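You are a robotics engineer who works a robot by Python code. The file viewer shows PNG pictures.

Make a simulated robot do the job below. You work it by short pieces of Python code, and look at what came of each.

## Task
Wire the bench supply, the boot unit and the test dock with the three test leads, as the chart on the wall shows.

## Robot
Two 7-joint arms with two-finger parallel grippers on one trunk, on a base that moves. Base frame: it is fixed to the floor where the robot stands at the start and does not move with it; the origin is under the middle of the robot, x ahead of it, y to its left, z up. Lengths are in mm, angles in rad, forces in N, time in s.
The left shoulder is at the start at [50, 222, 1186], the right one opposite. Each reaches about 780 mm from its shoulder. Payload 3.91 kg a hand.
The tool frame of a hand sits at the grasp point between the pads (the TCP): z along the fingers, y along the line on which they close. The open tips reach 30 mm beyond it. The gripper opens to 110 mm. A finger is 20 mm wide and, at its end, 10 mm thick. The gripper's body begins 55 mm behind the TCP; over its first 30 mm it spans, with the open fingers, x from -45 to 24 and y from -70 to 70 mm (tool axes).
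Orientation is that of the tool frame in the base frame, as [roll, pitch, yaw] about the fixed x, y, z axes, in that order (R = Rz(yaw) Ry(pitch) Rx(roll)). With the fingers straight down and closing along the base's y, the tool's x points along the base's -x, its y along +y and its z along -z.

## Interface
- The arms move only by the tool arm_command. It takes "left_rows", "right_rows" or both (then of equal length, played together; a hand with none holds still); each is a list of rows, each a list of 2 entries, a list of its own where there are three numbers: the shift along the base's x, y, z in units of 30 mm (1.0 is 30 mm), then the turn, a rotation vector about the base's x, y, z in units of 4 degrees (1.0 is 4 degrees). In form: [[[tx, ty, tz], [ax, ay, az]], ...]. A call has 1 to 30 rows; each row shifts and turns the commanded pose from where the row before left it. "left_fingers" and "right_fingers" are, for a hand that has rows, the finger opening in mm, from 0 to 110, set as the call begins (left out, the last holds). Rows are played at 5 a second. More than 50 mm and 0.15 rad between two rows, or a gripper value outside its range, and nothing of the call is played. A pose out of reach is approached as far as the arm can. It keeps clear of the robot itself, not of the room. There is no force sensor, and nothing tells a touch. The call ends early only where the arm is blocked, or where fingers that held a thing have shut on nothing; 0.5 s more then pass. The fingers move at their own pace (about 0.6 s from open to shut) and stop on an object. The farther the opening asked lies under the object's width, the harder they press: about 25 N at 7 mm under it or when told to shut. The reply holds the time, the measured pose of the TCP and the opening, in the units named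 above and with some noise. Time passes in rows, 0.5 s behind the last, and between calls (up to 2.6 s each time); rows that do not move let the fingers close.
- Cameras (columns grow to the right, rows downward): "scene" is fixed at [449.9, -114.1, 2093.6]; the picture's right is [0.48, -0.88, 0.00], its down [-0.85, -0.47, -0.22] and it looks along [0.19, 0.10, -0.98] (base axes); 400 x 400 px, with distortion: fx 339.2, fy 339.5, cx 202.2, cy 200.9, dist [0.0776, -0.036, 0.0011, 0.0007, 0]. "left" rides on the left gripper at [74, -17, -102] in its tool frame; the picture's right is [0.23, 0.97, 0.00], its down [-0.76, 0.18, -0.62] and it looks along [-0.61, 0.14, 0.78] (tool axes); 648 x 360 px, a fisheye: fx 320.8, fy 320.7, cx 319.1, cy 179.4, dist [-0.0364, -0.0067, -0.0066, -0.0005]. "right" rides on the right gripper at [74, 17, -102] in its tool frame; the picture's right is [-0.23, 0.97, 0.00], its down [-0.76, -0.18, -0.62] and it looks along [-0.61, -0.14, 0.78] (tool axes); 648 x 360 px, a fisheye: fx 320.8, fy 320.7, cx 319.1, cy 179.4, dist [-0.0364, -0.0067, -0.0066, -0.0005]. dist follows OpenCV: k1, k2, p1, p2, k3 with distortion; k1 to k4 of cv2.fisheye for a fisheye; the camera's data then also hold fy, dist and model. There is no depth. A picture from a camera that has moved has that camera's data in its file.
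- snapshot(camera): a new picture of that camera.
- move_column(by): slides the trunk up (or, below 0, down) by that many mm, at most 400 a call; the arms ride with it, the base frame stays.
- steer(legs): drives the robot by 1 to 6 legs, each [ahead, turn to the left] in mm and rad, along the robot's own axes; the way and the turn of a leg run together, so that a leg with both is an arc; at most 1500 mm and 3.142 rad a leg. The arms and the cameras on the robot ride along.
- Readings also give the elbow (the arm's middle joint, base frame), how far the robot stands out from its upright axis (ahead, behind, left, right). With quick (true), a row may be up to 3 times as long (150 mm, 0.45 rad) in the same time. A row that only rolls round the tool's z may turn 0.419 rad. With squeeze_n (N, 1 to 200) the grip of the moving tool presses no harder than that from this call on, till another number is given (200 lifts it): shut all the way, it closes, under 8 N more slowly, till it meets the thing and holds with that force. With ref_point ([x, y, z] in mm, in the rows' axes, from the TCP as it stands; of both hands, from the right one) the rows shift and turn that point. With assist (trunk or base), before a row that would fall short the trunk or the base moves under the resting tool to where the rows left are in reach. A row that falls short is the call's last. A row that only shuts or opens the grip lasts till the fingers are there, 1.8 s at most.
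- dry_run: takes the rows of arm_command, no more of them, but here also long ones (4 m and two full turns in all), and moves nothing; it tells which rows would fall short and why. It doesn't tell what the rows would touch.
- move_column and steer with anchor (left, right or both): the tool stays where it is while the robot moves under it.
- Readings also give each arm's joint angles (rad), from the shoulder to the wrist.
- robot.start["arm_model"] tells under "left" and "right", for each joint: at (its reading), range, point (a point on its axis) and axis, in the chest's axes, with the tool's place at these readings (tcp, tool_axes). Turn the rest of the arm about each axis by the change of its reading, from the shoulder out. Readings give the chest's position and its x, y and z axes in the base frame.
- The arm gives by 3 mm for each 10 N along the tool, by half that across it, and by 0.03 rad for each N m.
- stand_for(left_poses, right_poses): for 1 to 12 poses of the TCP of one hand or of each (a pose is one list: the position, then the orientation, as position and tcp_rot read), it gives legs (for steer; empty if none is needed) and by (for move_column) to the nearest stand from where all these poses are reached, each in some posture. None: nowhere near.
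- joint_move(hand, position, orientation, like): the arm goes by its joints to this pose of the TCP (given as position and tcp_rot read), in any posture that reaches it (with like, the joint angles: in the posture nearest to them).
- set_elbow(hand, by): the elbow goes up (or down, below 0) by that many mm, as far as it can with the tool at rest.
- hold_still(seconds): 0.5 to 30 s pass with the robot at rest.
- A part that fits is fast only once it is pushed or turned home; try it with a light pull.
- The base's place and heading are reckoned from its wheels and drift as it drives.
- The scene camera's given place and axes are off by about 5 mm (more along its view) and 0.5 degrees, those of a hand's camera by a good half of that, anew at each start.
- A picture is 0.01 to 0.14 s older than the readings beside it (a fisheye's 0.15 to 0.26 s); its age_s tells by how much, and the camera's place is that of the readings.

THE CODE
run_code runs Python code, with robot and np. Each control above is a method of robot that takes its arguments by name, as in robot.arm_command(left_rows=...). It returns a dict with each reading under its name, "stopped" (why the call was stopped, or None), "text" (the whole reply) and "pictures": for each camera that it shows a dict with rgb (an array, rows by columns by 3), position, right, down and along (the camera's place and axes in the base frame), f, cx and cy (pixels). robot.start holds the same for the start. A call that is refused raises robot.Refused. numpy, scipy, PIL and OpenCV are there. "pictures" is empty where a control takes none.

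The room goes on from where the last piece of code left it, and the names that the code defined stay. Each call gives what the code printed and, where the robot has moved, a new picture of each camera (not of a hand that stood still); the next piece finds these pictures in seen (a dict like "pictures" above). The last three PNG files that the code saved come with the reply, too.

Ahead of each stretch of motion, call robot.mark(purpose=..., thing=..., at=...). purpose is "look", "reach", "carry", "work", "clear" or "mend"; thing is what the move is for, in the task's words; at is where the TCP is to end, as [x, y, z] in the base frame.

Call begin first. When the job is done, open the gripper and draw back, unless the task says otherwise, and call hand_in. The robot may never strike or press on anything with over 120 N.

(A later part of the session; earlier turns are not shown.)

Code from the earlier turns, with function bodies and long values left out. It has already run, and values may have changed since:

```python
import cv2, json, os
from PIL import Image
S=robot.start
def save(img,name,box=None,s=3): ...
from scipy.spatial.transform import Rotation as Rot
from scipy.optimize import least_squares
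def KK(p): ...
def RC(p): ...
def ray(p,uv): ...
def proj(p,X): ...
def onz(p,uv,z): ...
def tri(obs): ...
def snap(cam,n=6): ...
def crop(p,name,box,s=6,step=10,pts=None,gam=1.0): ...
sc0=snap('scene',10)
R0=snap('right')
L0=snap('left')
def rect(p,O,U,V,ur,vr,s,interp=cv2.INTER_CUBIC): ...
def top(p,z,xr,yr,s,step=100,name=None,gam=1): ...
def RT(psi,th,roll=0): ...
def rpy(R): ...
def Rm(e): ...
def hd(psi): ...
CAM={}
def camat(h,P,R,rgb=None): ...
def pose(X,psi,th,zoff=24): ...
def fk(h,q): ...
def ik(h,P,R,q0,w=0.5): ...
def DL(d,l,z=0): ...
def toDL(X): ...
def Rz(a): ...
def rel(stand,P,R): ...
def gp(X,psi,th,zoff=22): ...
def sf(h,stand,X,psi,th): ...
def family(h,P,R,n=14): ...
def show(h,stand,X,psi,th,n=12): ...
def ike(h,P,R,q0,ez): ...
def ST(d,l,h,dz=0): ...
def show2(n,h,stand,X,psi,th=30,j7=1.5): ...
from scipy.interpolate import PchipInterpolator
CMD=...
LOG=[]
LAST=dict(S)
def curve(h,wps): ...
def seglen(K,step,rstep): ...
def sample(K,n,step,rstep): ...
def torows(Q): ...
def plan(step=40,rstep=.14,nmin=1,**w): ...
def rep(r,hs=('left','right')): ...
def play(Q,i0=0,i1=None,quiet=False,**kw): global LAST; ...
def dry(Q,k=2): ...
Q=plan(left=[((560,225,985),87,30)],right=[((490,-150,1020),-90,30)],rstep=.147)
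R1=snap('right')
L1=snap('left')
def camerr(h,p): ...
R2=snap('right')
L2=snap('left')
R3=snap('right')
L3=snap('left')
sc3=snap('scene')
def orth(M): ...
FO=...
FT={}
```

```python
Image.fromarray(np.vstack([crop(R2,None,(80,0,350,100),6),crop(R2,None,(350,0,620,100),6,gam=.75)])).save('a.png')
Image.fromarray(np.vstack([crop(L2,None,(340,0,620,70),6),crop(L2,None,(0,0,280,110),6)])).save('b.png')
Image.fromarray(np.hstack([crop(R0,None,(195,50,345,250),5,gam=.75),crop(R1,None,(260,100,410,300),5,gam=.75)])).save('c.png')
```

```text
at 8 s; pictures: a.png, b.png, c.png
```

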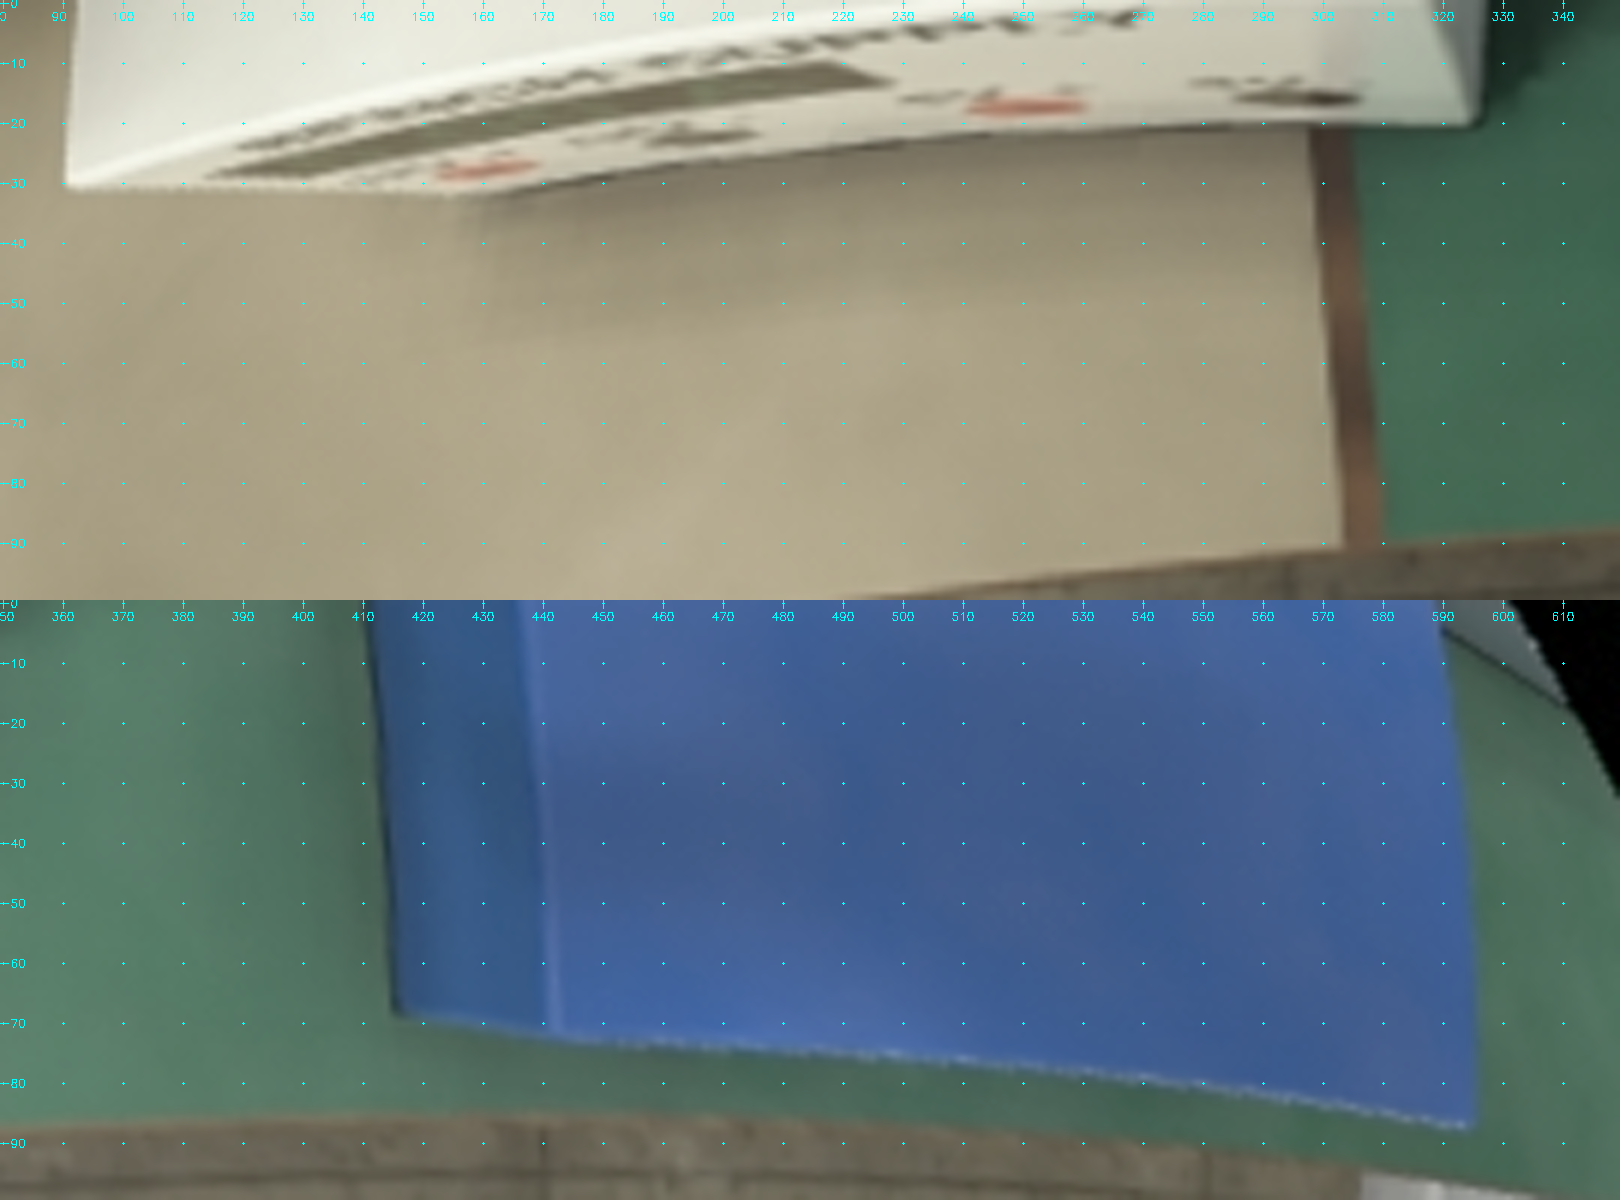

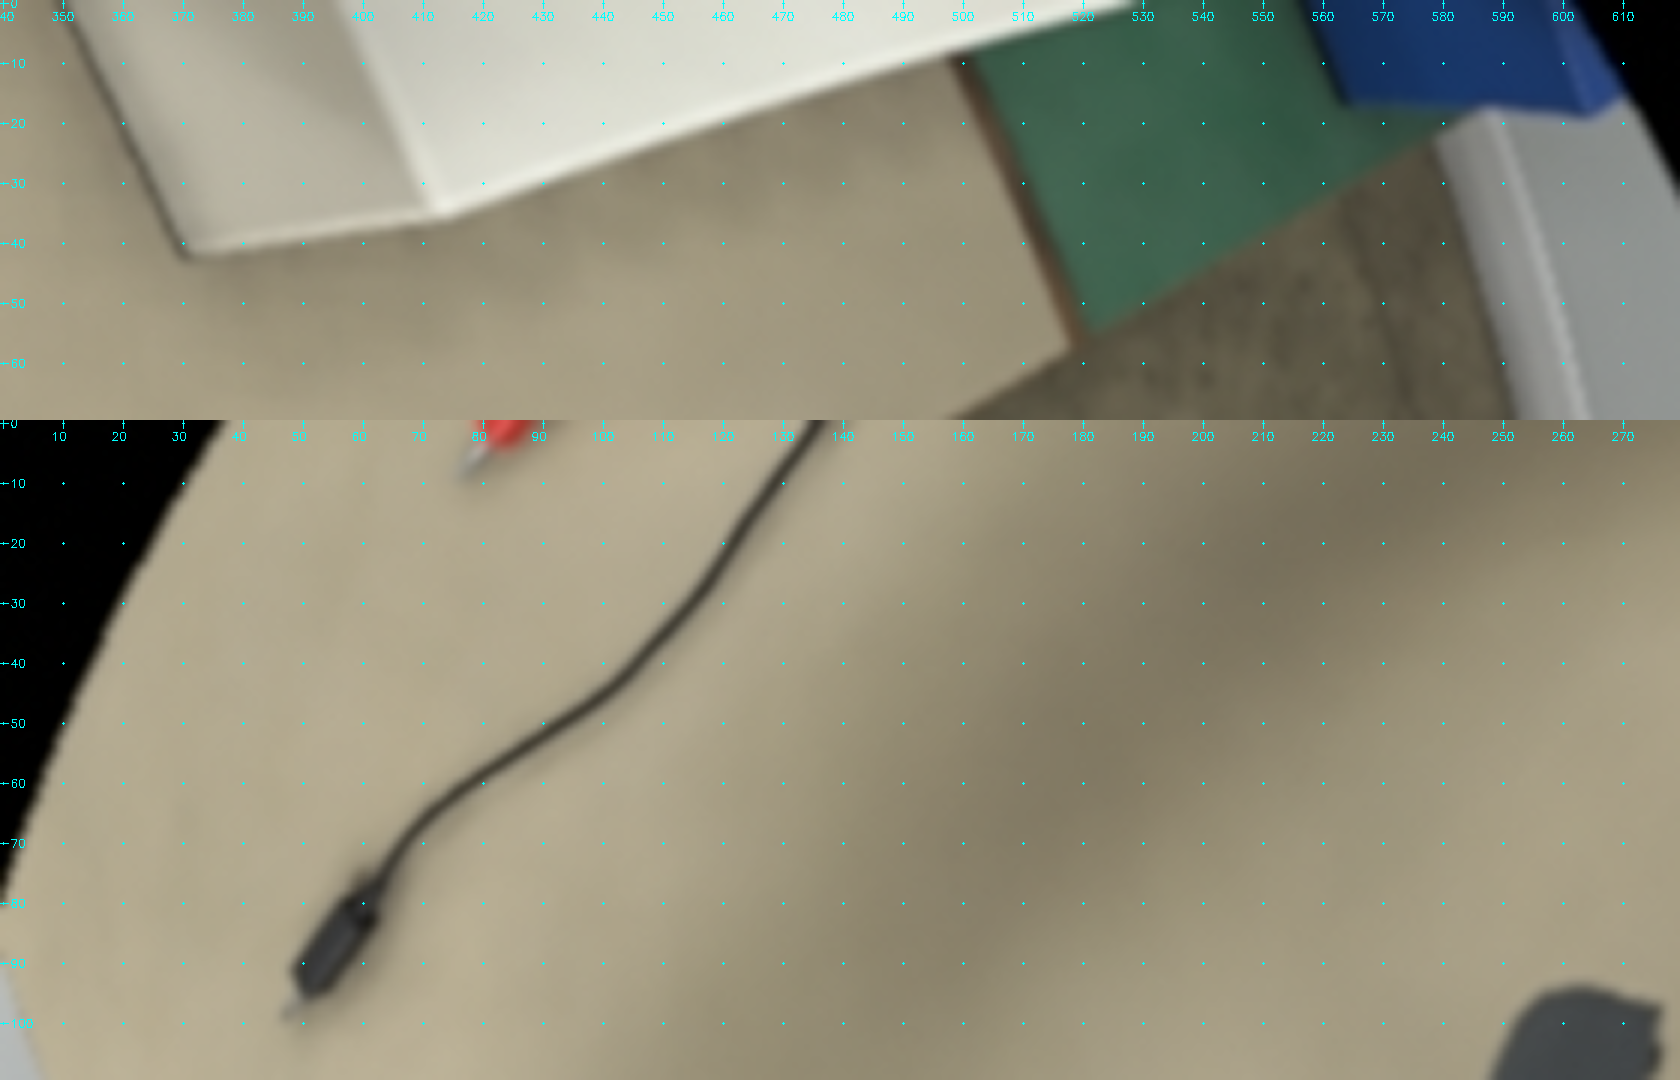

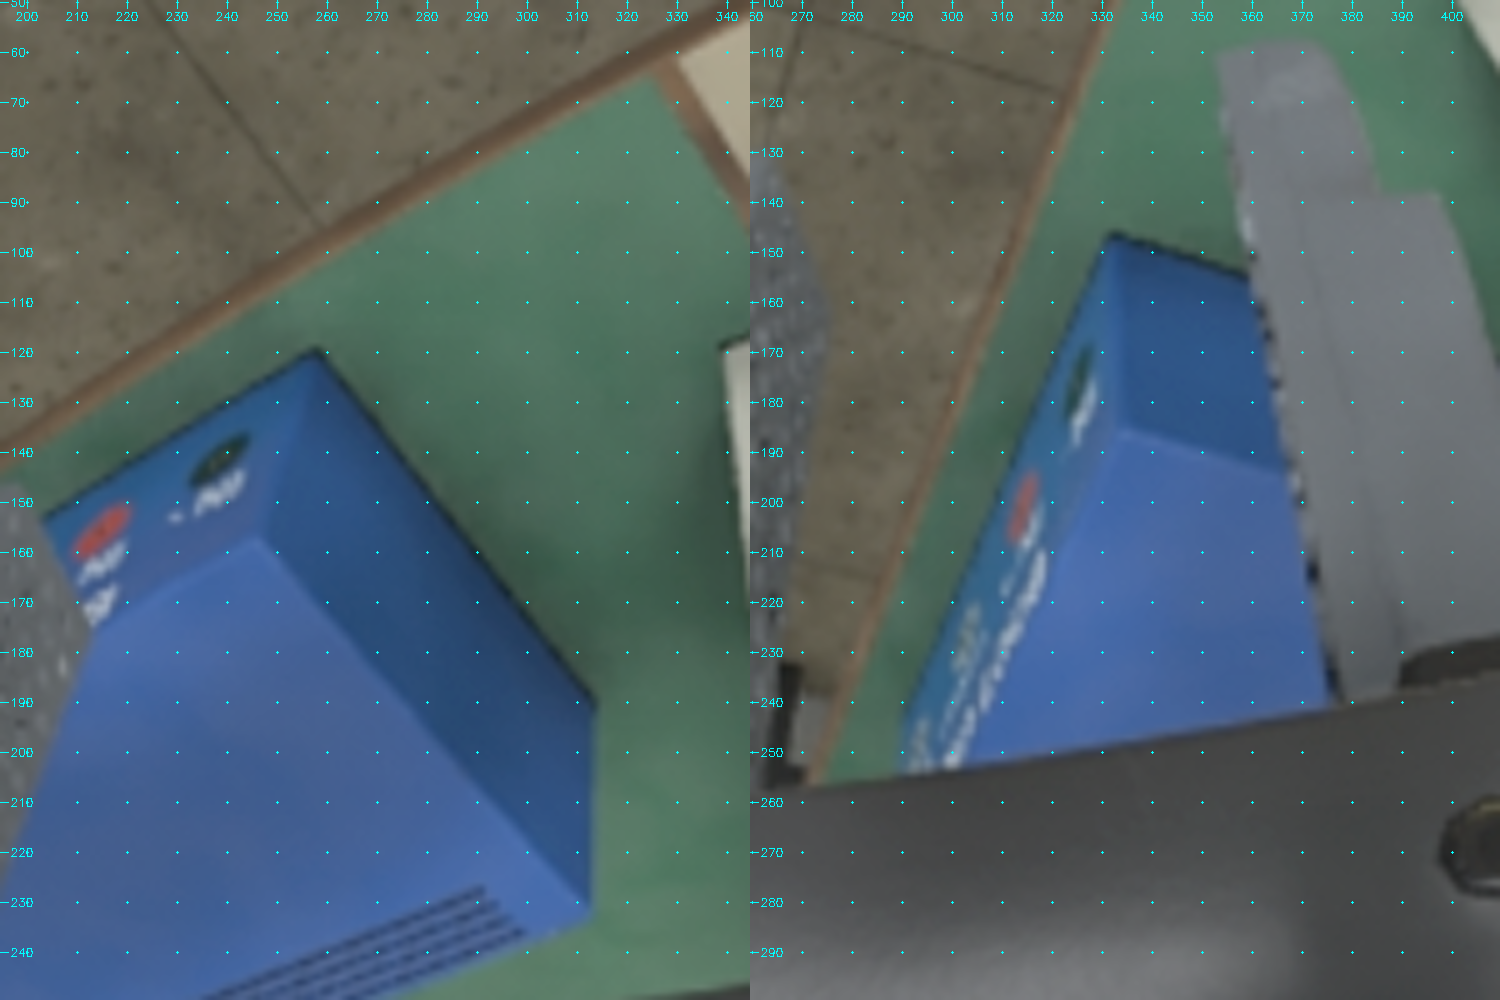

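```python
VIEWS={'L0':('left',L0),'L1':('left',L1),'L2':('left',L2),'L3':('left',L3),'R0':('right',R0),'R1':('right',R1),'R2':('right',R2),'R3':('right',R3),'S':('scene',sc0)}
OBS={'12V+':{'R0':(469,85.7),'L0':(239.5,140),'L1':(176,69.5),'R2':(160.7,27.7)},
'12V-':{'L0':(208.8,140),'L1':(149,49.8),'R1':(463,15.2),'R2':(196.7,22.2)},
'4V+':{'R0':(394.2,112.3),'L1':(116.6,26.2),'R1':(438.3,57.6),'R2':(250.6,17.3)},
'4V-':{'R0':(360.6,124.7),'L1':(95.3,10.7),'R1':(418.5,89.8),'R2':(295.8,15.7),'R3':(310,228.3)},
'IN-':{'R0':(238.5,141.7),'R1':(325.2,176),'L0':(71,120.3)},
'IN+':{'R0':(214.9,155.9),'R1':(314.3,201),'L0':(57.2,124.4)},
'dispBR':{'R0':(408,124),'L1':(104.7,35.7),'R1':(454.3,58.5),'R2':(229,13.5)},
'dispTR':{'R0':(414.8,138),'L1':(90.5,42.5),'R1':(466.5,66),'R2':(217.5,9.3)},
'dispBL':{'R0':(492.8,94.3),'L1':(174,86.5),'L0':(245.3,155.3)},
'dispTL':{'R0':(504.5,106),'L1':(163.3,96.5),'L0':(240.8,170.2),'R2':(112.5,29.3)},
'beige':{'R0':(330,61.3),'R1':(352.3,54),'R2':(303.3,91),'L0':(143.3,81.5),'L2':(518,57.3)},
'green':{'R0':(324.7,64.2),'R1':(349.7,60),'R2':(310.3,90.3),'L0':(140,82.7),'L2':(521.3,55.5)},
'blbFL':{'R0':(258,119),'R1':(331.5,145.7),'R2':(414.8,69),'R3':(311.3,84.3),'L0':(91.3,107.5),'L2':(563,17.3)},
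'blbBL':{'R0':(314,189.5),'R1':(426,177),'R3':(193.5,154.5)},
'subFL':{'R0':(475.5,69.3),'L0':(263.5,126.5),'L1':(203.7,73.3),'L2':(370,43)},
'subFR':{'R0':(338,118.3),'R1':(399.5,98.3),'R2':(326.5,20.5),'R3':(305,192.5)},
'sutFL':{'R0':(523,113.5),'L0':(247,182.5),'S':(153.3,233),'L1':(162.5,112),'L2':(412.7,35.5),'R2':(90.5,30.6)},
'sutFR':{'R0':(346.5,177.5),'S':(215,252.5),'L1':(40,16.5),'R1':(430,146.5),'R3':(274,234)},
'sutBR':{'S':(228.7,208.7),'L1':(14.7,116.8),'R1':(522.3,198.3)},
'sutBL':{'S':(168.5,190),'R1':(608.5,63.5)},
'bltFL':{'R0':(246,157),'R1':(333.5,185.3),'R2':(441.5,72),'R3':(292.5,67),'S':(239,277.8),'L0':(63,136)},
'bltFR':{'R2':(595.5,87.5),'S':(301,291.5),'L0':(12,150)},
'bltBL':{'R0':(313,233),'R1':(443,217),'R3':(146,162.5),'S':(248,232.3)},
'bltBR':{'R3':(94,5),'S':(307.5,244.5)},
'blackL':{'R0':(624.4,102.2),'S':(78.5,166),'L2':(55.3,87)},
'yelL':{'R0':(555.7,156.8),'S':(140.5,169.8),'L3':(432,84.2)},
'yelR':{'S':(258.3,193),'R3':(103.7,198.3)},
'redL':{'R0':(594.5,145.4),'S':(112.5,156.2)},
}
MNT={h:np.zeros(6) for h in('left','right','scene')}
def adj(p,v):
    C=orth(RC(p)); q=dict(p); C2=C@cv2.Rodrigues(np.array(v[3:6],float))[0]
    q.update(position=p['position']+C@v[:3],right=C2[:,0],down=C2[:,1],along=C2[:,2]); return q
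names=list(OBS); vn=[v for v in VIEWS if v!='S']
X0=np.array([tri([(VIEWS[v][1],uv) for v,uv in OBS[n].items()])[0] for n in names])
def unpack(x):
    M={'left':x[:6],'right':x[6:12],'scene':x[12:18]}; F=x[18:22]; D=x[22:22+6*len(vn)].reshape(-1,6); X=x[22+6*len(vn):].reshape(-1,3); return M,F,D,X
def res(x,pr=False):
    M,F,D,X=unpack(x); cams={v:adj(p,M[h]+(D[vn.index(v)] if v!='S' else 0)) for v,(h,p) in VIEWS.items()}; out=[]
    for n,Xi in zip(names,X):
        sg=.25 if n[:2] in('12','4V','IN') else .55
        e={v:proj(cams[v],Xi)-uv for v,uv in OBS[n].items()}; out+=[a/sg for a in e.values()]
        if pr: print(n,Xi.round(1),{v:round(float(np.linalg.norm(a)),1) for v,a in e.items()})
    for h in FO:
        p=adj(camat(h,np.zeros(3),np.eye(3)),M[h])
        out+=[(proj(p,[F[0],y+np.sign(y)*F[2],F[1]])-uv)/.35 for y,uv in FO[h][0]]+[(proj(p,[-F[0],y+np.sign(y)*F[2],F[1]])-uv)/.7 for y,uv in FO[h][1]]
        out.append(M[h]/[3,3,3,.005,.005,.005])
    out.append(M['scene']/[5,5,10,.009,.009,.009]); out.append((D/[.5,.5,.5,.001,.001,.001]).ravel()); out.append(F[3:])
    return np.concatenate(out)
x0=np.r_[np.zeros(18),9.5,27,.6,0,np.zeros(6*len(vn)),X0.ravel()]
s=least_squares(res,x0,x_scale='jac',loss='soft_l1',f_scale=2); M,F,D,X=unpack(s.x); res(s.x,True); print(M,F,D,s.cost,len(s.fun)-len(x0))
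cov=np.sqrt(np.diag(np.linalg.inv(s.jac.T@s.jac))); print(cov[:22],cov[-len(names)*3:].reshape(-1,3)[[0,10]])
MNT=M; LM=dict(zip(names,X))
```

```text
12V+ [497.1  78.7 845. ] {'R0': 0.3, 'L0': 0.2, 'L1': 0.4, 'R2': 0.6}
12V- [506.8  31.3 844.6] {'L0': 0.2, 'L1': 0.2, 'R1': 0.1, 'R2': 0.2}
4V+ [518.9 -31.3 844.8] {'R0': 0.2, 'L1': 0.2, 'R1': 0.2, 'R2': 0.1}
4V- [528.2 -78.6 844.9] {'R0': 0.3, 'L1': 0.4, 'R1': 0.1, 'R2': 0.3, 'R3': 0.2}
IN- [ 512.9 -248.   844.4] {'R0': 0.5, 'R1': 0.2, 'L0': 0.3}
IN+ [ 526.  -291.6  845. ] {'R0': 0.4, 'R1': 0.2, 'L0': 0.2}
dispBR [516.6 -21.7 885.6] {'R0': 0.6, 'L1': 0.4, 'R1': 0.2, 'R2': 0.3}
dispTR [517.3 -21.5 916.8] {'R0': 0.3, 'L1': 0.9, 'R1': 0.3, 'R2': 0.7}
dispBL [492.5  94.9 886.5] {'R0': 0.1, 'L1': 0.1, 'L0': 0.1}
dispTL [493.3  95.3 918.2] {'R0': 0.2, 'L1': 0.4, 'L0': 0.2, 'R2': 0.3}
beige [ 445.1 -100.3  803.7] {'R0': 0.3, 'R1': 0.3, 'R2': 0.3, 'L0': 0.5, 'L2': 0.5}
green [ 447.6 -108.2  803. ] {'R0': 0.2, 'R1': 0.2, 'R2': 0.3, 'L0': 0.3, 'L2': 0.1}
blbFL [ 503.7 -220.9  806.7] {'R0': 0.4, 'R1': 0.2, 'R2': 0.2, 'R3': 0.7, 'L0': 0.3, 'L2': 0.6}
blbBL [ 657.7 -175.4  802.6] {'R0': 0.4, 'R1': 0.4, 'R3': 0.3}
subFL [490.3 108.4 805. ] {'R0': 0.1, 'L0': 0.6, 'L1': 0.8, 'L2': 0.5}
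subFR [ 533.7 -107.9  803.5] {'R0': 0.3, 'R1': 0.2, 'R2': 0.2, 'R3': 0.3}
sutFL [491.4 107.5 942.3] {'R0': 0.6, 'L0': 0.1, 'S': 0.2, 'L1': 0.2, 'L2': 1.1, 'R2': 1.0}
sutFR [ 534.7 -106.9  942.6] {'R0': 0.2, 'S': 0.6, 'L1': 0.4, 'R1': 0.2, 'R3': 0.2}
sutBR [691.1 -75.8 941.3] {'S': 0.8, 'L1': 0.3, 'R1': 0.2}
sutBL [647.3 136.7 943.6] {'S': 0.4, 'R1': 0.2}
bltFL [ 505.1 -222.3  902.3] {'R0': 0.7, 'R1': 0.1, 'R2': 0.7, 'R3': 0.2, 'S': 0.7, 'L0': 1.1}
bltFR [ 565.8 -423.3  899.9] {'R2': 0.3, 'S': 0.2, 'L0': 0.6}
bltBL [ 657.8 -176.6  900.1] {'R0': 0.8, 'R1': 0.3, 'R3': 0.4, 'S': 0.2}
bltBR [ 719.6 -378.7  896.4] {'R3': 0.2, 'S': 0.6}
blackL [581.1 526.9 810.9] {'R0': 0.2, 'S': 0.2, 'L2': 0.1}
yelL [684.4 304.4 811.6] {'R0': 0.6, 'S': 0.6, 'L3': 0.4}
yelR [ 831.  -148.7  804.2] {'S': 0.7, 'R3': 0.2}
redL [680.7 432.1 810.8] {'R0': 0.1, 'S': 0.1}
{'left': array([ 0.843,  3.075,  2.801, -0.004, -0.004,  0.005]), 'right': array([ 2.245, -2.279,  1.972,  0.001,  0.007, -0.   ]), 'scene': array([-1.574, -1.65 , -6.224, -0.001, -0.005, -0.002])} [ 9.698 28.255  0.698  0.   ] [[ 0.011 -0.063 -0.367  0.    -0.001 -0.001]
 [ 0.257 -0.115 -0.071 -0.    -0.     0.002]
 [ 0.38  -0.43  -0.267  0.     0.001  0.001]
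 [ 0.307  0.111 -0.077 -0.     0.     0.   ]
 [-0.193 -0.809  0.048  0.002 -0.001  0.008]
 [ 0.724  0.149 -0.086 -0.     0.002 -0.   ]
 [-0.597  0.505  0.582 -0.001  0.    -0.01 ]
 [-0.683 -0.001  0.001 -0.    -0.001 -0.001]] 93.31140857301087 149
[0.226 0.846 1.075 0.002 0.001 0.001 0.244 0.879 1.063 0.002 0.001 0.002 4.34  4.477 4.078 0.004 0.003 0.003 0.132 1.224 0.129 1.   ] [[0.575 0.419 1.721]
 [0.524 0.55  1.916]]
at 8 s; pictures: none, as the robot has not moved
```

```python
RD={'L0':S,'R0':S,'L1':LOG[0][0],'R1':LOG[0][0],'L2':LOG[1][0],'R2':LOG[1][0],'L3':LOG[2][0],'R3':LOG[2][0]}
def jac(h,r,p):
    # 6x7: camera-frame shift and turn per joint offset
    q=np.array(r[h+'_joint angles']); P,R,_=fk(h,q); t,C=CAM[h]; Cw=R@C; J=np.zeros((6,7))
    for i in range(7):
        d=np.zeros(7); d[i]=1e-4; P2,R2_,_=fk(h,q+d)
        J[:3,i]=Cw.T@(P2+R2_@t-P-R@t)/1e-4; J[3:,i]=Cw.T@Rot.from_matrix(R2_@np.linalg.inv(R)).as_rotvec()/1e-4
    return J
JJ={v:jac(VIEWS[v][0],RD[v],VIEWS[v][1]) for v in vn}
def res2(xx,pr=False,sj=.006,sd=(.5,.001)):
    JO={'left':xx[:7],'right':xx[7:14]}; x=xx[14:]
    M,F,D,X=unpack(x); cams={v:adj(p,M[h]+(D[vn.index(v)]+JJ[v]@JO[h] if v!='S' else 0)) for v,(h,p) in VIEWS.items()}; out=[xx[:14]/sj]
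    for n,Xi in zip(names,X):
        sg=.25 if n[:2] in('12','4V','IN') else .55
        e={v:proj(cams[v],Xi)-uv for v,uv in OBS[n].items()}; out+=[a/sg for a in e.values()]
        if pr: print(n,Xi.round(1),{v:round(float(np.linalg.norm(a)),1) for v,a in e.items()})
    for h in FO:
        p=adj(camat(h,np.zeros(3),np.eye(3)),M[h])
        out+=[(proj(p,[F[0],y+np.sign(y)*F[2],F[1]])-uv)/.35 for y,uv in FO[h][0]]+[(proj(p,[-F[0],y+np.sign(y)*F[2],F[1]])-uv)/.7 for y,uv in FO[h][1]]
        out.append(M[h]/[3,3,3,.005,.005,.005])
    out.append(M['scene']/[5,5,10,.009,.009,.009]); out.append((D/np.repeat(sd,3)).ravel()); out.append(F[3:])
    return np.concatenate(out)
for sj,sd in((1e-5,(.5,.001)),(1e-5,(.7,.005)),(.006,(.5,.001))):
    s2=least_squares(res2,np.r_[np.zeros(14),s.x],x_scale='jac',kwargs=dict(sj=sj,sd=sd)); M,F,D,X=unpack(s2.x[14:]); print(sj,sd,'cost',s2.cost,'\n',s2.x[:14]*1000,M,F,'\n',D*[1,1,1,1e3,1e3,1e3], X[10])
res2(s2.x,True)
cov=np.sqrt(np.diag(np.linalg.inv(s2.jac.T@s2.jac))); print(cov[:14]*1000,cov[14:36],cov[-len(names)*3:].reshape(-1,3)[[0,10]])
```

```text
1e-05 (0.5, 0.001) cost 118.6647775297791 
 [ 0. -0.  0.  0.  0. -0. -0. -0. -0.  0.  0. -0. -0. -0.] {'left': array([ 0.93 ,  2.609,  3.45 , -0.004, -0.005,  0.004]), 'right': array([ 2.21 , -2.872,  2.872,  0.001,  0.007,  0.001]), 'scene': array([-0.245, -1.243, -6.625, -0.001, -0.006,  0.   ])} [ 9.677 29.083  0.671 -0.   ] 
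 [[ 0.091 -0.072 -0.504  0.469 -0.764 -1.834]
 [ 0.33  -0.203 -0.157 -0.322 -0.236  1.877]
 [ 0.333 -0.572 -0.401  0.293  0.811  1.023]
 [ 0.315  0.11  -0.085 -0.099  0.418  0.172]
 [-0.279 -0.606  0.235  1.539 -1.752  4.446]
 [ 0.64   0.37  -0.009 -0.954  1.446 -0.634]
 [-0.973  0.643  0.759 -1.186  0.91  -4.205]
 [-0.674 -0.085  0.012  0.19  -0.795 -0.918]] [ 445.29  -100.889  802.597]
1e-05 (0.7, 0.005) cost 40.57764741987247 
 [ 0. -0.  0.  0.  0. -0. -0. -0. -0. -0.  0.  0. -0. -0.] {'left': array([ 0.812,  2.672,  3.482, -0.004, -0.004,  0.002]), 'right': array([ 2.441, -2.841,  2.456, -0.   ,  0.006,  0.002]), 'scene': array([-2.091, -0.359, -2.822, -0.001, -0.004, -0.002])} [ 9.639 28.918  0.696  0.   ] 
 [[  0.132   0.033  -0.313   2.598  -2.798  -2.173]
 [  0.166  -0.069  -0.197  -0.991  -3.01    8.338]
 [  0.355  -0.535  -0.252   0.531   2.049   5.822]
 [  0.249   0.156  -0.047  -2.163   4.094   2.133]
 [  0.105  -0.552   0.134   3.607  -1.868   6.284]
 [ -0.022   0.014  -0.048  -0.661   3.468  -3.487]
 [ -0.474   0.019   0.205  -3.913   3.311 -15.157]
 [ -0.242  -0.093   0.03    1.318  -0.085  -8.905]] [ 444.525 -100.841  804.246]
0.006 (0.5, 0.001) cost 77.50881650228628 
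 [  4.109  -2.156   0.958   1.24   -3.305  -2.393  -0.113  -0.299  -3.142  -1.137   8.595 -11.452 -12.231   1.593] {'left': array([ 0.329,  2.866,  2.712, -0.008, -0.   ,  0.001]), 'right': array([ 2.725, -2.279,  1.581, -0.002,  0.003,  0.005]), 'scene': array([-1.739, -0.7  ,  8.764, -0.   , -0.007, -0.002])} [ 9.586 27.741  0.677 -0.   ] 
 [[ 0.147 -0.161  0.024  0.381  0.361 -1.683]
 [ 0.283 -0.107  0.012 -0.646 -0.26   1.714]
 [ 0.056 -0.455 -0.239  0.38   0.164  0.037]
 [ 0.061 -0.041 -0.037  0.061  0.087  0.004]
 [-0.725 -0.727  0.536  1.528 -2.233  3.115]
 [ 0.418  0.411 -0.154 -0.863  1.151 -0.734]
 [-0.472  0.389  0.351 -0.809  0.9   -2.438]
 [-0.418  0.299 -0.701 -0.214 -0.492  0.041]] [448.195 -97.069 811.326]
12V+ [499.1  79.5 851.4] {'R0': 0.4, 'L0': 0.2, 'L1': 0.5, 'R2': 0.5}
12V- [508.6  32.6 851.3] {'L0': 0.2, 'L1': 0.3, 'R1': 0.0, 'R2': 0.1}
4V+ [520.5 -29.1 852. ] {'R0': 0.2, 'L1': 0.1, 'R1': 0.2, 'R2': 0.1}
4V- [529.6 -75.8 852.2] {'R0': 0.2, 'L1': 0.4, 'R1': 0.0, 'R2': 0.2, 'R3': 0.1}
IN- [ 513.9 -241.5  853.5] {'R0': 0.5, 'R1': 0.2, 'L0': 0.3}
IN+ [ 526.7 -283.9  854.6] {'R0': 0.4, 'R1': 0.2, 'L0': 0.2}
dispBR [517.8 -19.7 891.9] {'R0': 0.6, 'L1': 0.5, 'R1': 0.1, 'R2': 0.2}
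dispTR [518.1 -19.5 922.5] {'R0': 0.3, 'L1': 0.9, 'R1': 0.1, 'R2': 0.7}
dispBL [493.9  95.4 892.5] {'R0': 0.1, 'L1': 0.1, 'L0': 0.2}
dispTL [494.5  95.8 923.6] {'R0': 0.3, 'L1': 0.3, 'L0': 0.4, 'R2': 0.3}
beige [448.2 -97.1 811.3] {'R0': 0.3, 'R1': 0.4, 'R2': 0.4, 'L0': 0.7, 'L2': 0.4}
green [ 450.7 -104.8  810.8] {'R0': 0.3, 'R1': 0.2, 'R2': 0.4, 'L0': 0.4, 'L2': 0.2}
blbFL [ 506.2 -215.2  815.4] {'R0': 0.4, 'R1': 0.3, 'R2': 0.5, 'R3': 0.3, 'L0': 0.2, 'L2': 0.4}
blbBL [ 654.2 -169.3  817.6] {'R0': 0.3, 'R1': 0.3, 'R3': 0.0}
subFL [492.4 108.7 812.4] {'R0': 0.3, 'L0': 0.5, 'L1': 0.7, 'L2': 0.3}
subFR [ 535.4 -104.4  812.4] {'R0': 0.2, 'R1': 0.2, 'R2': 0.2, 'R3': 0.2}
sutFL [492.6 107.7 947.2] {'R0': 0.4, 'L0': 0.2, 'S': 0.1, 'L1': 0.3, 'L2': 0.7, 'R2': 0.9}
sutFR [ 534.7 -103.8  948.1] {'R0': 0.1, 'S': 0.4, 'L1': 0.7, 'R1': 0.4, 'R3': 0.8}
sutBR [688.8 -72.7 949.4] {'S': 0.7, 'L1': 0.3, 'R1': 0.2}
sutBL [645.5 136.4 951. ] {'S': 0.4, 'R1': 0.2}
bltFL [ 506.5 -216.8  908.7] {'R0': 0.5, 'R1': 0.4, 'R2': 0.8, 'R3': 0.8, 'S': 0.8, 'L0': 0.6}
bltFR [ 565.4 -412.4  908.3] {'R2': 0.4, 'S': 0.4, 'L0': 0.4}
bltBL [ 653.9 -171.   910.8] {'R0': 0.9, 'R1': 0.2, 'R3': 0.6, 'S': 0.3}
bltBR [ 718.1 -367.9  904.2] {'R3': 0.0, 'S': 0.0}
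blackL [580.9 519.6 820.6] {'R0': 0.4, 'S': 0.1, 'L2': 0.2}
yelL [682.7 300.  824.4] {'R0': 0.0, 'S': 0.3, 'L3': 0.1}
yelR [ 824.3 -141.8  818.9] {'S': 0.3, 'R3': 0.1}
redL [677.7 425.7 823.4] {'R0': 0.1, 'S': 0.2}
[4.688 4.319 3.633 3.552 3.699 3.925 3.953 4.755 3.802 2.74  3.44  2.845 3.293 4.367] [0.331 0.827 1.009 0.002 0.002 0.002 0.294 0.82  1.012 0.002 0.002 0.002 4.229 4.411 4.971 0.004 0.004 0.004 0.114 1.14  0.125 1.   ] [[1.849 1.753 2.998]
 [2.04  1.842 3.033]]
at 8 s; pictures: none, as the robot has not moved
```

```python
R4=snap('right'); L4=snap('left')
def flow(a,b,pts):
    g=lambda p:cv2.cvtColor(p['rgb'],cv2.COLOR_RGB2GRAY)
    p0=np.array(pts,np.float32).reshape(-1,1,2); p1,st,_=cv2.calcOpticalFlowPyrLK(g(a),g(b),p0,None,winSize=(21,21)); return (p1-p0)[:,0]
print(flow(R3,R4,[(103,198),(311,84),(146,162),(590,145),(310,228)]),flow(L3,L4,[(432,84),(50,160)]))
for a,b in((R3,R4),(L3,L4)): print(a['age_s'],b['age_s'],b['position']-a['position'],Rot.from_matrix(RC(b)@RC(a).T).as_rotvec()*1000)
print(R4['reply'].keys(), seen.keys())
```

```text
[[ 0.016  0.022]
 [ 0.173 -0.05 ]
 [-0.601 -0.424]
 [-0.038  0.078]
 [-0.006  0.04 ]] [[0.007 0.098]
 [0.001 0.025]]
0.234 0.234 [0. 0. 0.] [-0.  0. -0.]
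0.184 0.184 [0. 0. 0.] [-0. -0. -0.]
dict_keys(['stopped', 'text', 'taken', 'pictures']) dict_keys(['scene', 'right', 'left'])
at 8 s; pictures: none, as the robot has not moved
```

```python
r=robot.hold_still(seconds=0.5); LAST=r; rep(r)
R4=snap('right'); L4=snap('left'); RD['R4']=RD['L4']=r
print(flow(R3,R4,[(103,198),(311,84),(146,162),(590,145),(310,228)]),flow(L3,L4,[(432,84),(50,160)]))
for a,b in((R3,R4),(L3,L4)): print(a['age_s'],b['age_s'],b['position']-a['position'],Rot.from_matrix(RC(b)@RC(a).T).as_rotvec()*1000)
camerr('left',L4);camerr('right',R4)
```

```text
t 8.6 stopped None base [-1.5, -1.0, -0.001] chest [-0.9, 0.1, 1184.9]
  left [559.5, 226.4, 983.3] err [-0.5  1.4 -1.7] [0.15 0.22 0.11] w 40.0 q [ 1.65  0.36 -1.85  1.14 -1.79  1.72  2.28] elb [337.9, 308.1, 1200.8]
  right [487.9, -151.1, 1020.5] err [-2.1 -1.1  0.5] [0.09 0.23 0.26] w 39.6 q [ 1.83  0.29 -1.95  1.43 -1.53  1.78  2.62] elb [332.7, -288.6, 1253.4]
[[ 0.117  4.926]
 [-1.632  0.847]
 [-4.088 -1.691]
 [-0.637 -4.497]
 [ 1.006  1.523]] [[ 0.042 -3.025]
 [ 0.252 -1.826]]
0.234 0.244 [ 0.  -0.1 -0.1] [ 0.19  -0.26   3.442]
0.184 0.161 [0.1 0.  0. ] [-0.005  0.762 -0.722]
left cam vs cmd [-0.2  1.9 -1.5] [-0.    0.23 -0.01]
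right cam vs cmd [-1.6 -1.1  1.2] [0.   0.16 0.14]
at 9 s; pictures: scene
```

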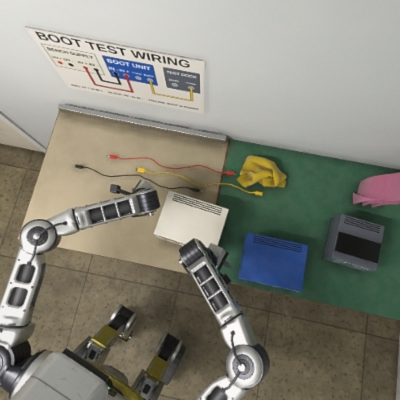

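```python
VIEWS['R4']=('right',R4); VIEWS['L4']=('left',L4)
for n in OBS:
    for a,b in(('R3','R4'),('L3','L4')):
        if a in OBS[n] and n not in('sutFR','bltBR'): OBS[n][b]=tuple(np.array(OBS[n][a])+flow(VIEWS[a][1],VIEWS[b][1],[OBS[n][a]])[0])
vn=[v for v in VIEWS if v!='S']
TW={}
for v in vn:
    h=VIEWS[v][0]; i={'1':5,'2':19,'3':33}.get(v[1])
    if i is None: TW[v]=np.zeros(6); continue
    a=camat(h,Q[h][i,:3],RT(*Q[h][i,3:])); b=camat(h,Q[h][i-1,:3],RT(*Q[h][i-1,3:])); C=RC(a)
    TW[v]=np.r_[C.T@(b['position']-a['position']),Rot.from_matrix(C.T@RC(b)).as_rotvec()]
def res3(xx,pr=False):
    n=len(vn); lam=xx[:n]; lam2=xx[n:2*n]; x=xx[2*n:]
    M,F,D,X=unpack(x); cams={v:adj(p,M[h]+(D[vn.index(v)]+TW[v]*np.repeat([lam2[vn.index(v)],lam[vn.index(v)]],3) if v!='S' else 0)) for v,(h,p) in VIEWS.items()}; out=[(lam-.11)/.05,(lam2-.1)/.08]
    for n,Xi in zip(names,X):
        sg=.25 if n[:2] in('12','4V','IN') else .55
        e={v:proj(cams[v],Xi)-uv for v,uv in OBS[n].items()}; out+=[a/sg for a in e.values()]
        if pr: print(n,Xi.round(1),{v:round(float(np.linalg.norm(a)),1) for v,a in e.items()})
    for h in FO:
        p=adj(camat(h,np.zeros(3),np.eye(3)),M[h])
        out+=[(proj(p,[F[0],y+np.sign(y)*F[2],F[1]])-uv)/.35 for y,uv in FO[h][0]]+[(proj(p,[-F[0],y+np.sign(y)*F[2],F[1]])-uv)/.7 for y,uv in FO[h][1]]
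        out.append(M[h]/[3,3,3,.005,.005,.005])
    out.append(M['scene']/[5,5,10,.009,.009,.009]); out.append((D/[.6,.6,.6,.0017,.0017,.0017]).ravel()); out.append(F[3:])
    return np.concatenate(out)
n=len(vn)
s3=least_squares(res3,np.r_[np.full(2*n,.1),s.x[:22],np.zeros(6*n),X0.ravel()],x_scale='jac'); M,F,D,X=unpack(s3.x[2*n:]); print('cost',s3.cost,s3.x[:2*n],M,F,'\n',D*[1,1,1,1e3,1e3,1e3]); res3(s3.x,True)
cov=np.sqrt(np.diag(np.linalg.inv(s3.jac.T@s3.jac))); print(cov[2*n:2*n+22],cov[-len(names)*3:].reshape(-1,3)[[0,10]])
MNT=M; LM=dict(zip(names,X)); FIN=F
```

```text
cost 81.03951382987849 [0.11  0.072 0.041 0.013 0.11  0.093 0.165 0.12  0.11  0.11  0.1   0.107 0.128 0.126 0.1   0.084 0.19  0.15  0.1   0.1  ] {'left': array([ 0.6  ,  3.369,  3.104, -0.002, -0.002,  0.   ]), 'right': array([ 2.457, -2.017,  2.034,  0.002,  0.005,  0.004]), 'scene': array([-2.497, -0.069, -6.167,  0.   , -0.005, -0.007])} [ 9.562 28.328  0.712  0.   ] 
 [[-0.378 -0.25  -0.423  1.477 -2.149 -1.367]
 [ 0.112  0.098  0.124 -0.809  0.735  0.022]
 [ 0.237 -0.239 -0.188  0.208  0.843 -0.218]
 [ 0.193 -0.539 -0.248  1.495  0.694 -0.348]
 [ 0.286 -0.673 -0.268  1.381  1.035  0.559]
 [ 0.084  0.172 -0.131 -0.462  0.692  0.741]
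 [-0.586 -0.004  0.114 -0.968 -1.504 -0.96 ]
 [-0.413 -0.271 -0.615 -0.403 -1.118 -0.21 ]
 [ 0.062  0.053  0.966  1.417  0.803 -0.073]
 [ 0.247  0.84   0.182 -2.165  0.425  0.971]]
12V+ [495.   78.4 847.3] {'R0': 0.1, 'L0': 0.1, 'L1': 0.1, 'R2': 0.1}
12V- [504.8  31.3 846.7] {'L0': 0.2, 'L1': 0.1, 'R1': 0.1, 'R2': 0.1}
4V+ [517.2 -30.9 847. ] {'R0': 0.1, 'L1': 0.0, 'R1': 0.2, 'R2': 0.0}
4V- [526.7 -78.  846.8] {'R0': 0.1, 'L1': 0.1, 'R1': 0.0, 'R2': 0.1, 'R3': 0.3, 'R4': 0.3}
IN- [ 512.6 -246.9  846.2] {'R0': 0.2, 'R1': 0.1, 'L0': 0.2}
IN+ [ 526.  -290.4  846.6] {'R0': 0.1, 'R1': 0.1, 'L0': 0.1}
dispBR [514.9 -21.4 887.6] {'R0': 0.5, 'L1': 0.3, 'R1': 0.2, 'R2': 0.4}
dispTR [515.6 -21.1 918.6] {'R0': 0.3, 'L1': 0.7, 'R1': 0.1, 'R2': 0.5}
dispBL [491.2  94.7 887.8] {'R0': 0.1, 'L1': 0.1, 'L0': 0.2}
dispTL [491.2  95.1 920.2] {'R0': 0.5, 'L1': 0.3, 'L0': 0.2, 'R2': 0.3}
beige [ 444.3 -100.1  805.5] {'R0': 0.1, 'R1': 0.2, 'R2': 0.1, 'L0': 0.4, 'L2': 0.4}
green [ 446.9 -108.   804.9] {'R0': 0.0, 'R1': 0.2, 'R2': 0.1, 'L0': 0.3, 'L2': 0.1}
blbFL [ 503.6 -220.2  808.4] {'R0': 0.1, 'R1': 0.1, 'R2': 0.3, 'R3': 0.3, 'L0': 0.2, 'L2': 0.2, 'R4': 0.1}
blbBL [ 657.6 -172.9  804.6] {'R0': 0.9, 'R1': 0.5, 'R3': 0.6, 'R4': 1.6}
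subFL [489.  107.9 806.5] {'R0': 0.3, 'L0': 0.4, 'L1': 0.6, 'L2': 0.3}
subFR [ 532.3 -107.   806. ] {'R0': 0.5, 'R1': 0.2, 'R2': 0.5, 'R3': 0.1, 'R4': 0.7}
sutFL [489.7 107.2 943.8] {'R0': 0.7, 'L0': 0.3, 'S': 0.1, 'L1': 0.1, 'L2': 0.4, 'R2': 0.3}
sutFR [ 533.6 -106.3  943.8] {'R0': 0.1, 'S': 0.8, 'L1': 0.3, 'R1': 0.3, 'R3': 0.1}
sutBR [688.7 -74.7 943.1] {'S': 0.8, 'L1': 0.6, 'R1': 0.6}
sutBL [646.2 138.8 943.1] {'S': 0.2, 'R1': 0.1}
bltFL [ 505.7 -221.8  902.4] {'R0': 0.4, 'R1': 0.3, 'R2': 0.6, 'R3': 0.4, 'S': 0.6, 'L0': 0.8, 'R4': 0.6}
bltFR [ 568.2 -422.6  900.3] {'R2': 0.1, 'S': 0.0, 'L0': 0.3}
bltBL [ 661.5 -177.   896.9] {'R0': 0.9, 'R1': 0.6, 'R3': 2.2, 'S': 0.9, 'R4': 3.0}
bltBR [ 722.  -376.2  897.1] {'R3': 0.1, 'S': 0.3}
blackL [580.1 527.9 809.4] {'R0': 0.3, 'S': 0.2, 'L2': 0.2}
yelL [684.7 307.6 809.1] {'R0': 0.8, 'S': 0.3, 'L3': 0.6, 'L4': 0.8}
yelR [ 831.5 -143.9  804.5] {'S': 0.0, 'R3': 0.6, 'R4': 0.6}
redL [679.4 433.7 809.8] {'R0': 0.0, 'S': 0.0}
[0.259 0.827 1.047 0.002 0.002 0.001 0.26  0.859 1.04  0.002 0.002 0.001 4.213 4.391 4.02  0.004 0.003 0.003 0.111 1.204 0.124 1.   ] [[0.554 0.479 1.8  ]
 [0.539 0.587 2.081]]
at 9 s; pictures: none, as the robot has not moved
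```

```python
def cal(h,p): 
    q=adj(p,MNT[h]); q['raw']=p; q['h']=h; return q
def see(h,n=6): return cal(h,snap(h,n))
def drive(legs,**kw):
    global LAST
    b0=np.array(LAST['robot x, y, heading']); z0=LAST['chest position'][2]
    r=robot.steer(legs=legs,**kw); b1=np.array(r['robot x, y, heading']); da=np.degrees(b1[2]-b0[2])
    for h in CMD:
        if kw.get('anchor') in(h,'both'): continue
        CMD[h]=dict(P=Rz(da)@(CMD[h]['P']-[b0[0],b0[1],0])+[b1[0],b1[1],0],a=CMD[h]['a']+[da,0,0])
    LAST=r; LOG.append((r,{h:dict(v) for h,v in CMD.items()})); rep(r)
    if r['stopped']: print(r['text'])
    return r
robot.mark(purpose='reach',thing='black test lead',at=[620,489,985])
r=drive([[215,0.44]])
L5=see('left');R5=see('right');sc5=see('scene')
top(L5,810,(500,760),(380,600),4,step=20,name='a.png')
top(R5,810,(620,900),(-50,220),3.5,step=20,name='b.png')
```

```text
t 10.6 stopped None base [204.0, 42.4, 0.436] chest [205.8, 45.2, 1186.0]
  left [617.4, 487.0, 983.7] err [ 0.3  2.2 -1.3] [-0.1   0.15 -0.04] w 40.0 q [ 1.65  0.36 -1.85  1.14 -1.79  1.72  2.28] elb [374.2, 467.3, 1199.8]
  right [710.6, 114.6, 1021.0] err [-1.8 -0.8  1. ] [-0.03  0.02  0.09] w 39.6 q [ 1.83  0.29 -1.95  1.43 -1.53  1.78  2.63] elb [628.0, -77.0, 1253.1]
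at 11 s; pictures: scene, right, left, a.png, b.png
```

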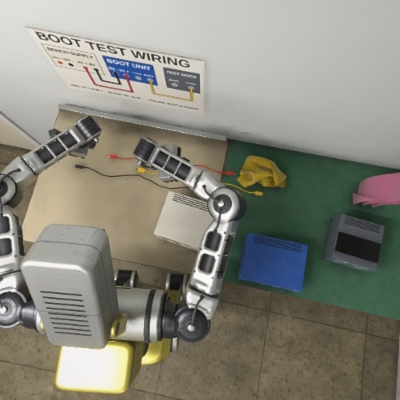

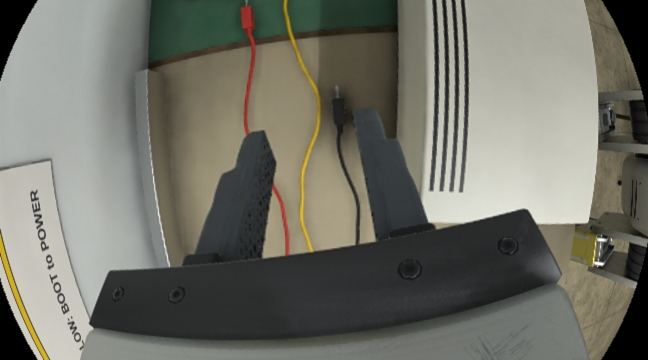

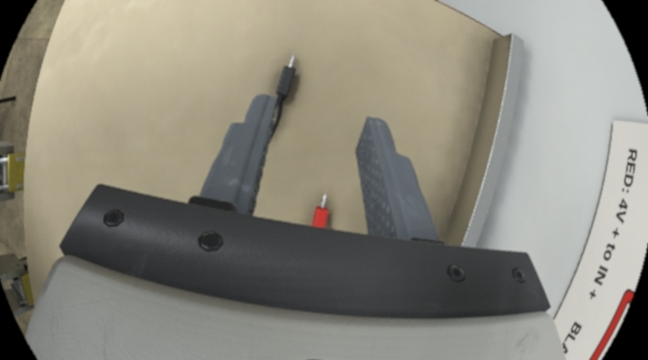

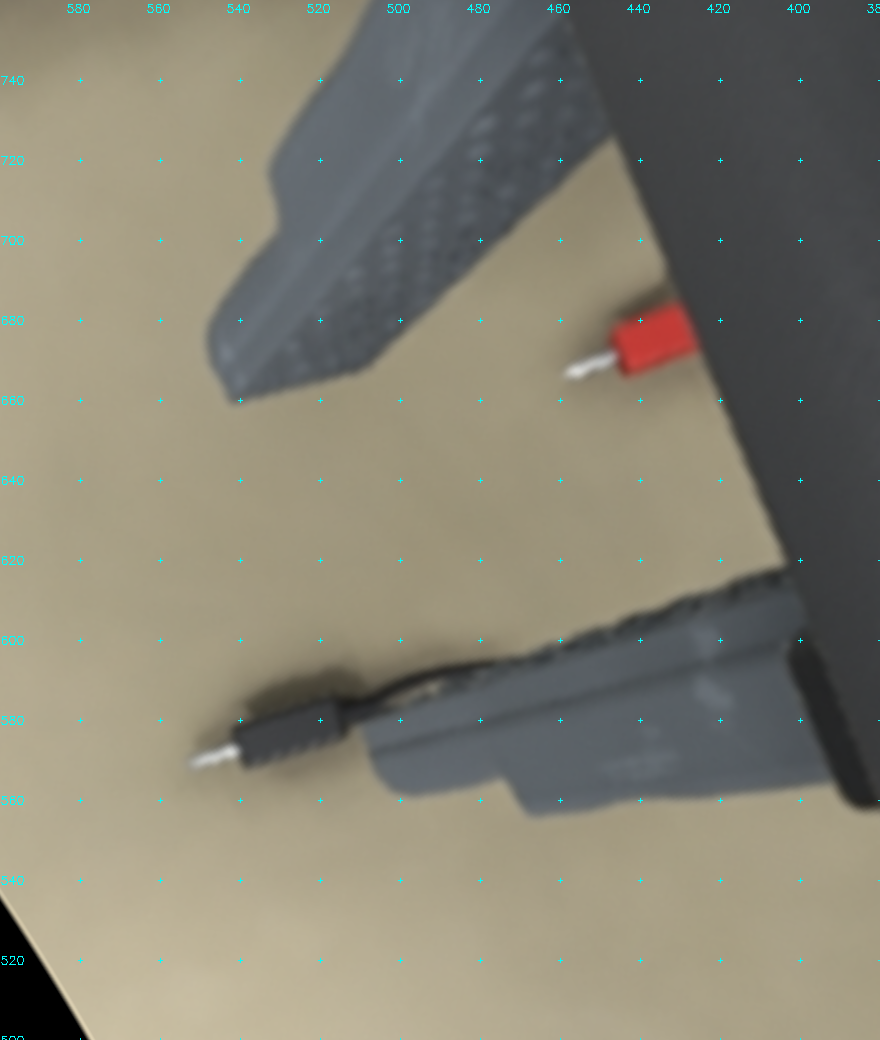

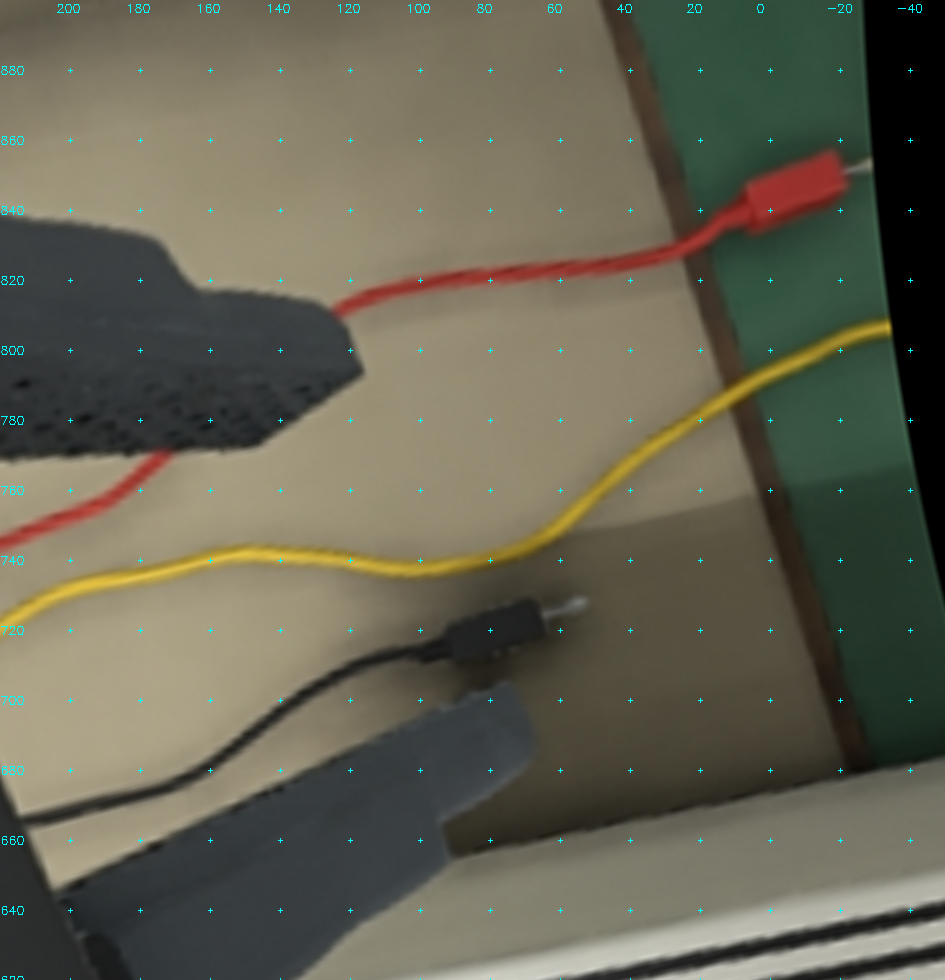

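```python
def sample(K,n,step,rstep):
    s=np.r_[0,np.cumsum(seglen(K,step,rstep))]
    D=PchipInterpolator(s,K)(np.linspace(0,s[-1],400)); u=np.r_[0,np.cumsum(seglen(D,step/1000,rstep/1000))]/1000
    if n is None: return u[-1]+(1.2 if u[-1]>1.5 else 0)
    w=np.ones(n)
    if n>=3: w[0]=.55; w[-1]=.3
    t=np.r_[0,np.cumsum(w)]/w.sum()*u[-1]; return np.array([np.interp(t,u,D[:,k]) for k in range(6)]).T
def rest(Q,k=2): return {h:np.vstack([q]+[q[-1:]]*k) for h,q in Q.items()}
def go(step=40,rstep=.14,nmin=1,k=2,check=True,left=None,right=None,**kw):
    w={h:v for h,v in(('left',left),('right',right)) if v is not None}
    Q=plan(step,rstep,nmin,**w); n=len(next(iter(Q.values())))-1
    if check:
        idx=sorted(set(list(range(0,n+1,1 if n<=30 else 2))+[n]))
        t=robot.dry_run(**{h+'_rows':torows(q[idx]) for h,q in Q.items()})['text']
        if 'every row is in reach' not in t: print(t); raise RuntimeError('dry run')
    return play(rest(Q,k),**kw)
ZT=803.
def grasp(X,psi,up=0,fw=15): return np.array([X[0],X[1],ZT+29.3+.5+up])-fw*hd(psi)
P=grasp((577,527),107.5,35)+[0,-2,1.3]
robot.mark(purpose='reach',thing='black test lead, left plug',at=list(grasp((577,527),107.5)))
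r=go(left=[(P,107.5,30)],left_fingers=30)
L6=see('left')
Image.fromarray(np.hstack([top(L5,809,(540,720),(400,580),4,step=20),top(L6,809,(540,720),(400,580),4,step=20)])).save('a.png')
crop(L6,'b.png',(260,50,380,190),8,gam=.7)
```

```text
t 12.0 stopped None base [204.5, 42.6, 0.436] chest [206.1, 45.2, 1186.0]
  left [582.2, 512.2, 869.1] err [0.7 1.5 0. ] [0.03 0.35 0.29] w 30.1 q [ 1.46  0.46 -1.93  1.21 -1.93  1.5   2.31] elb [352.0, 483.6, 1150.2]
  right [711.1, 114.6, 1021.2] err [-1.3 -0.8  1.2] [-0.03  0.02 -0.03] w 39.6 q [ 1.83  0.29 -1.95  1.43 -1.53  1.78  2.63] elb [628.0, -77.0, 1253.1]
at 12 s; pictures: scene, left, a.png, b.png
```

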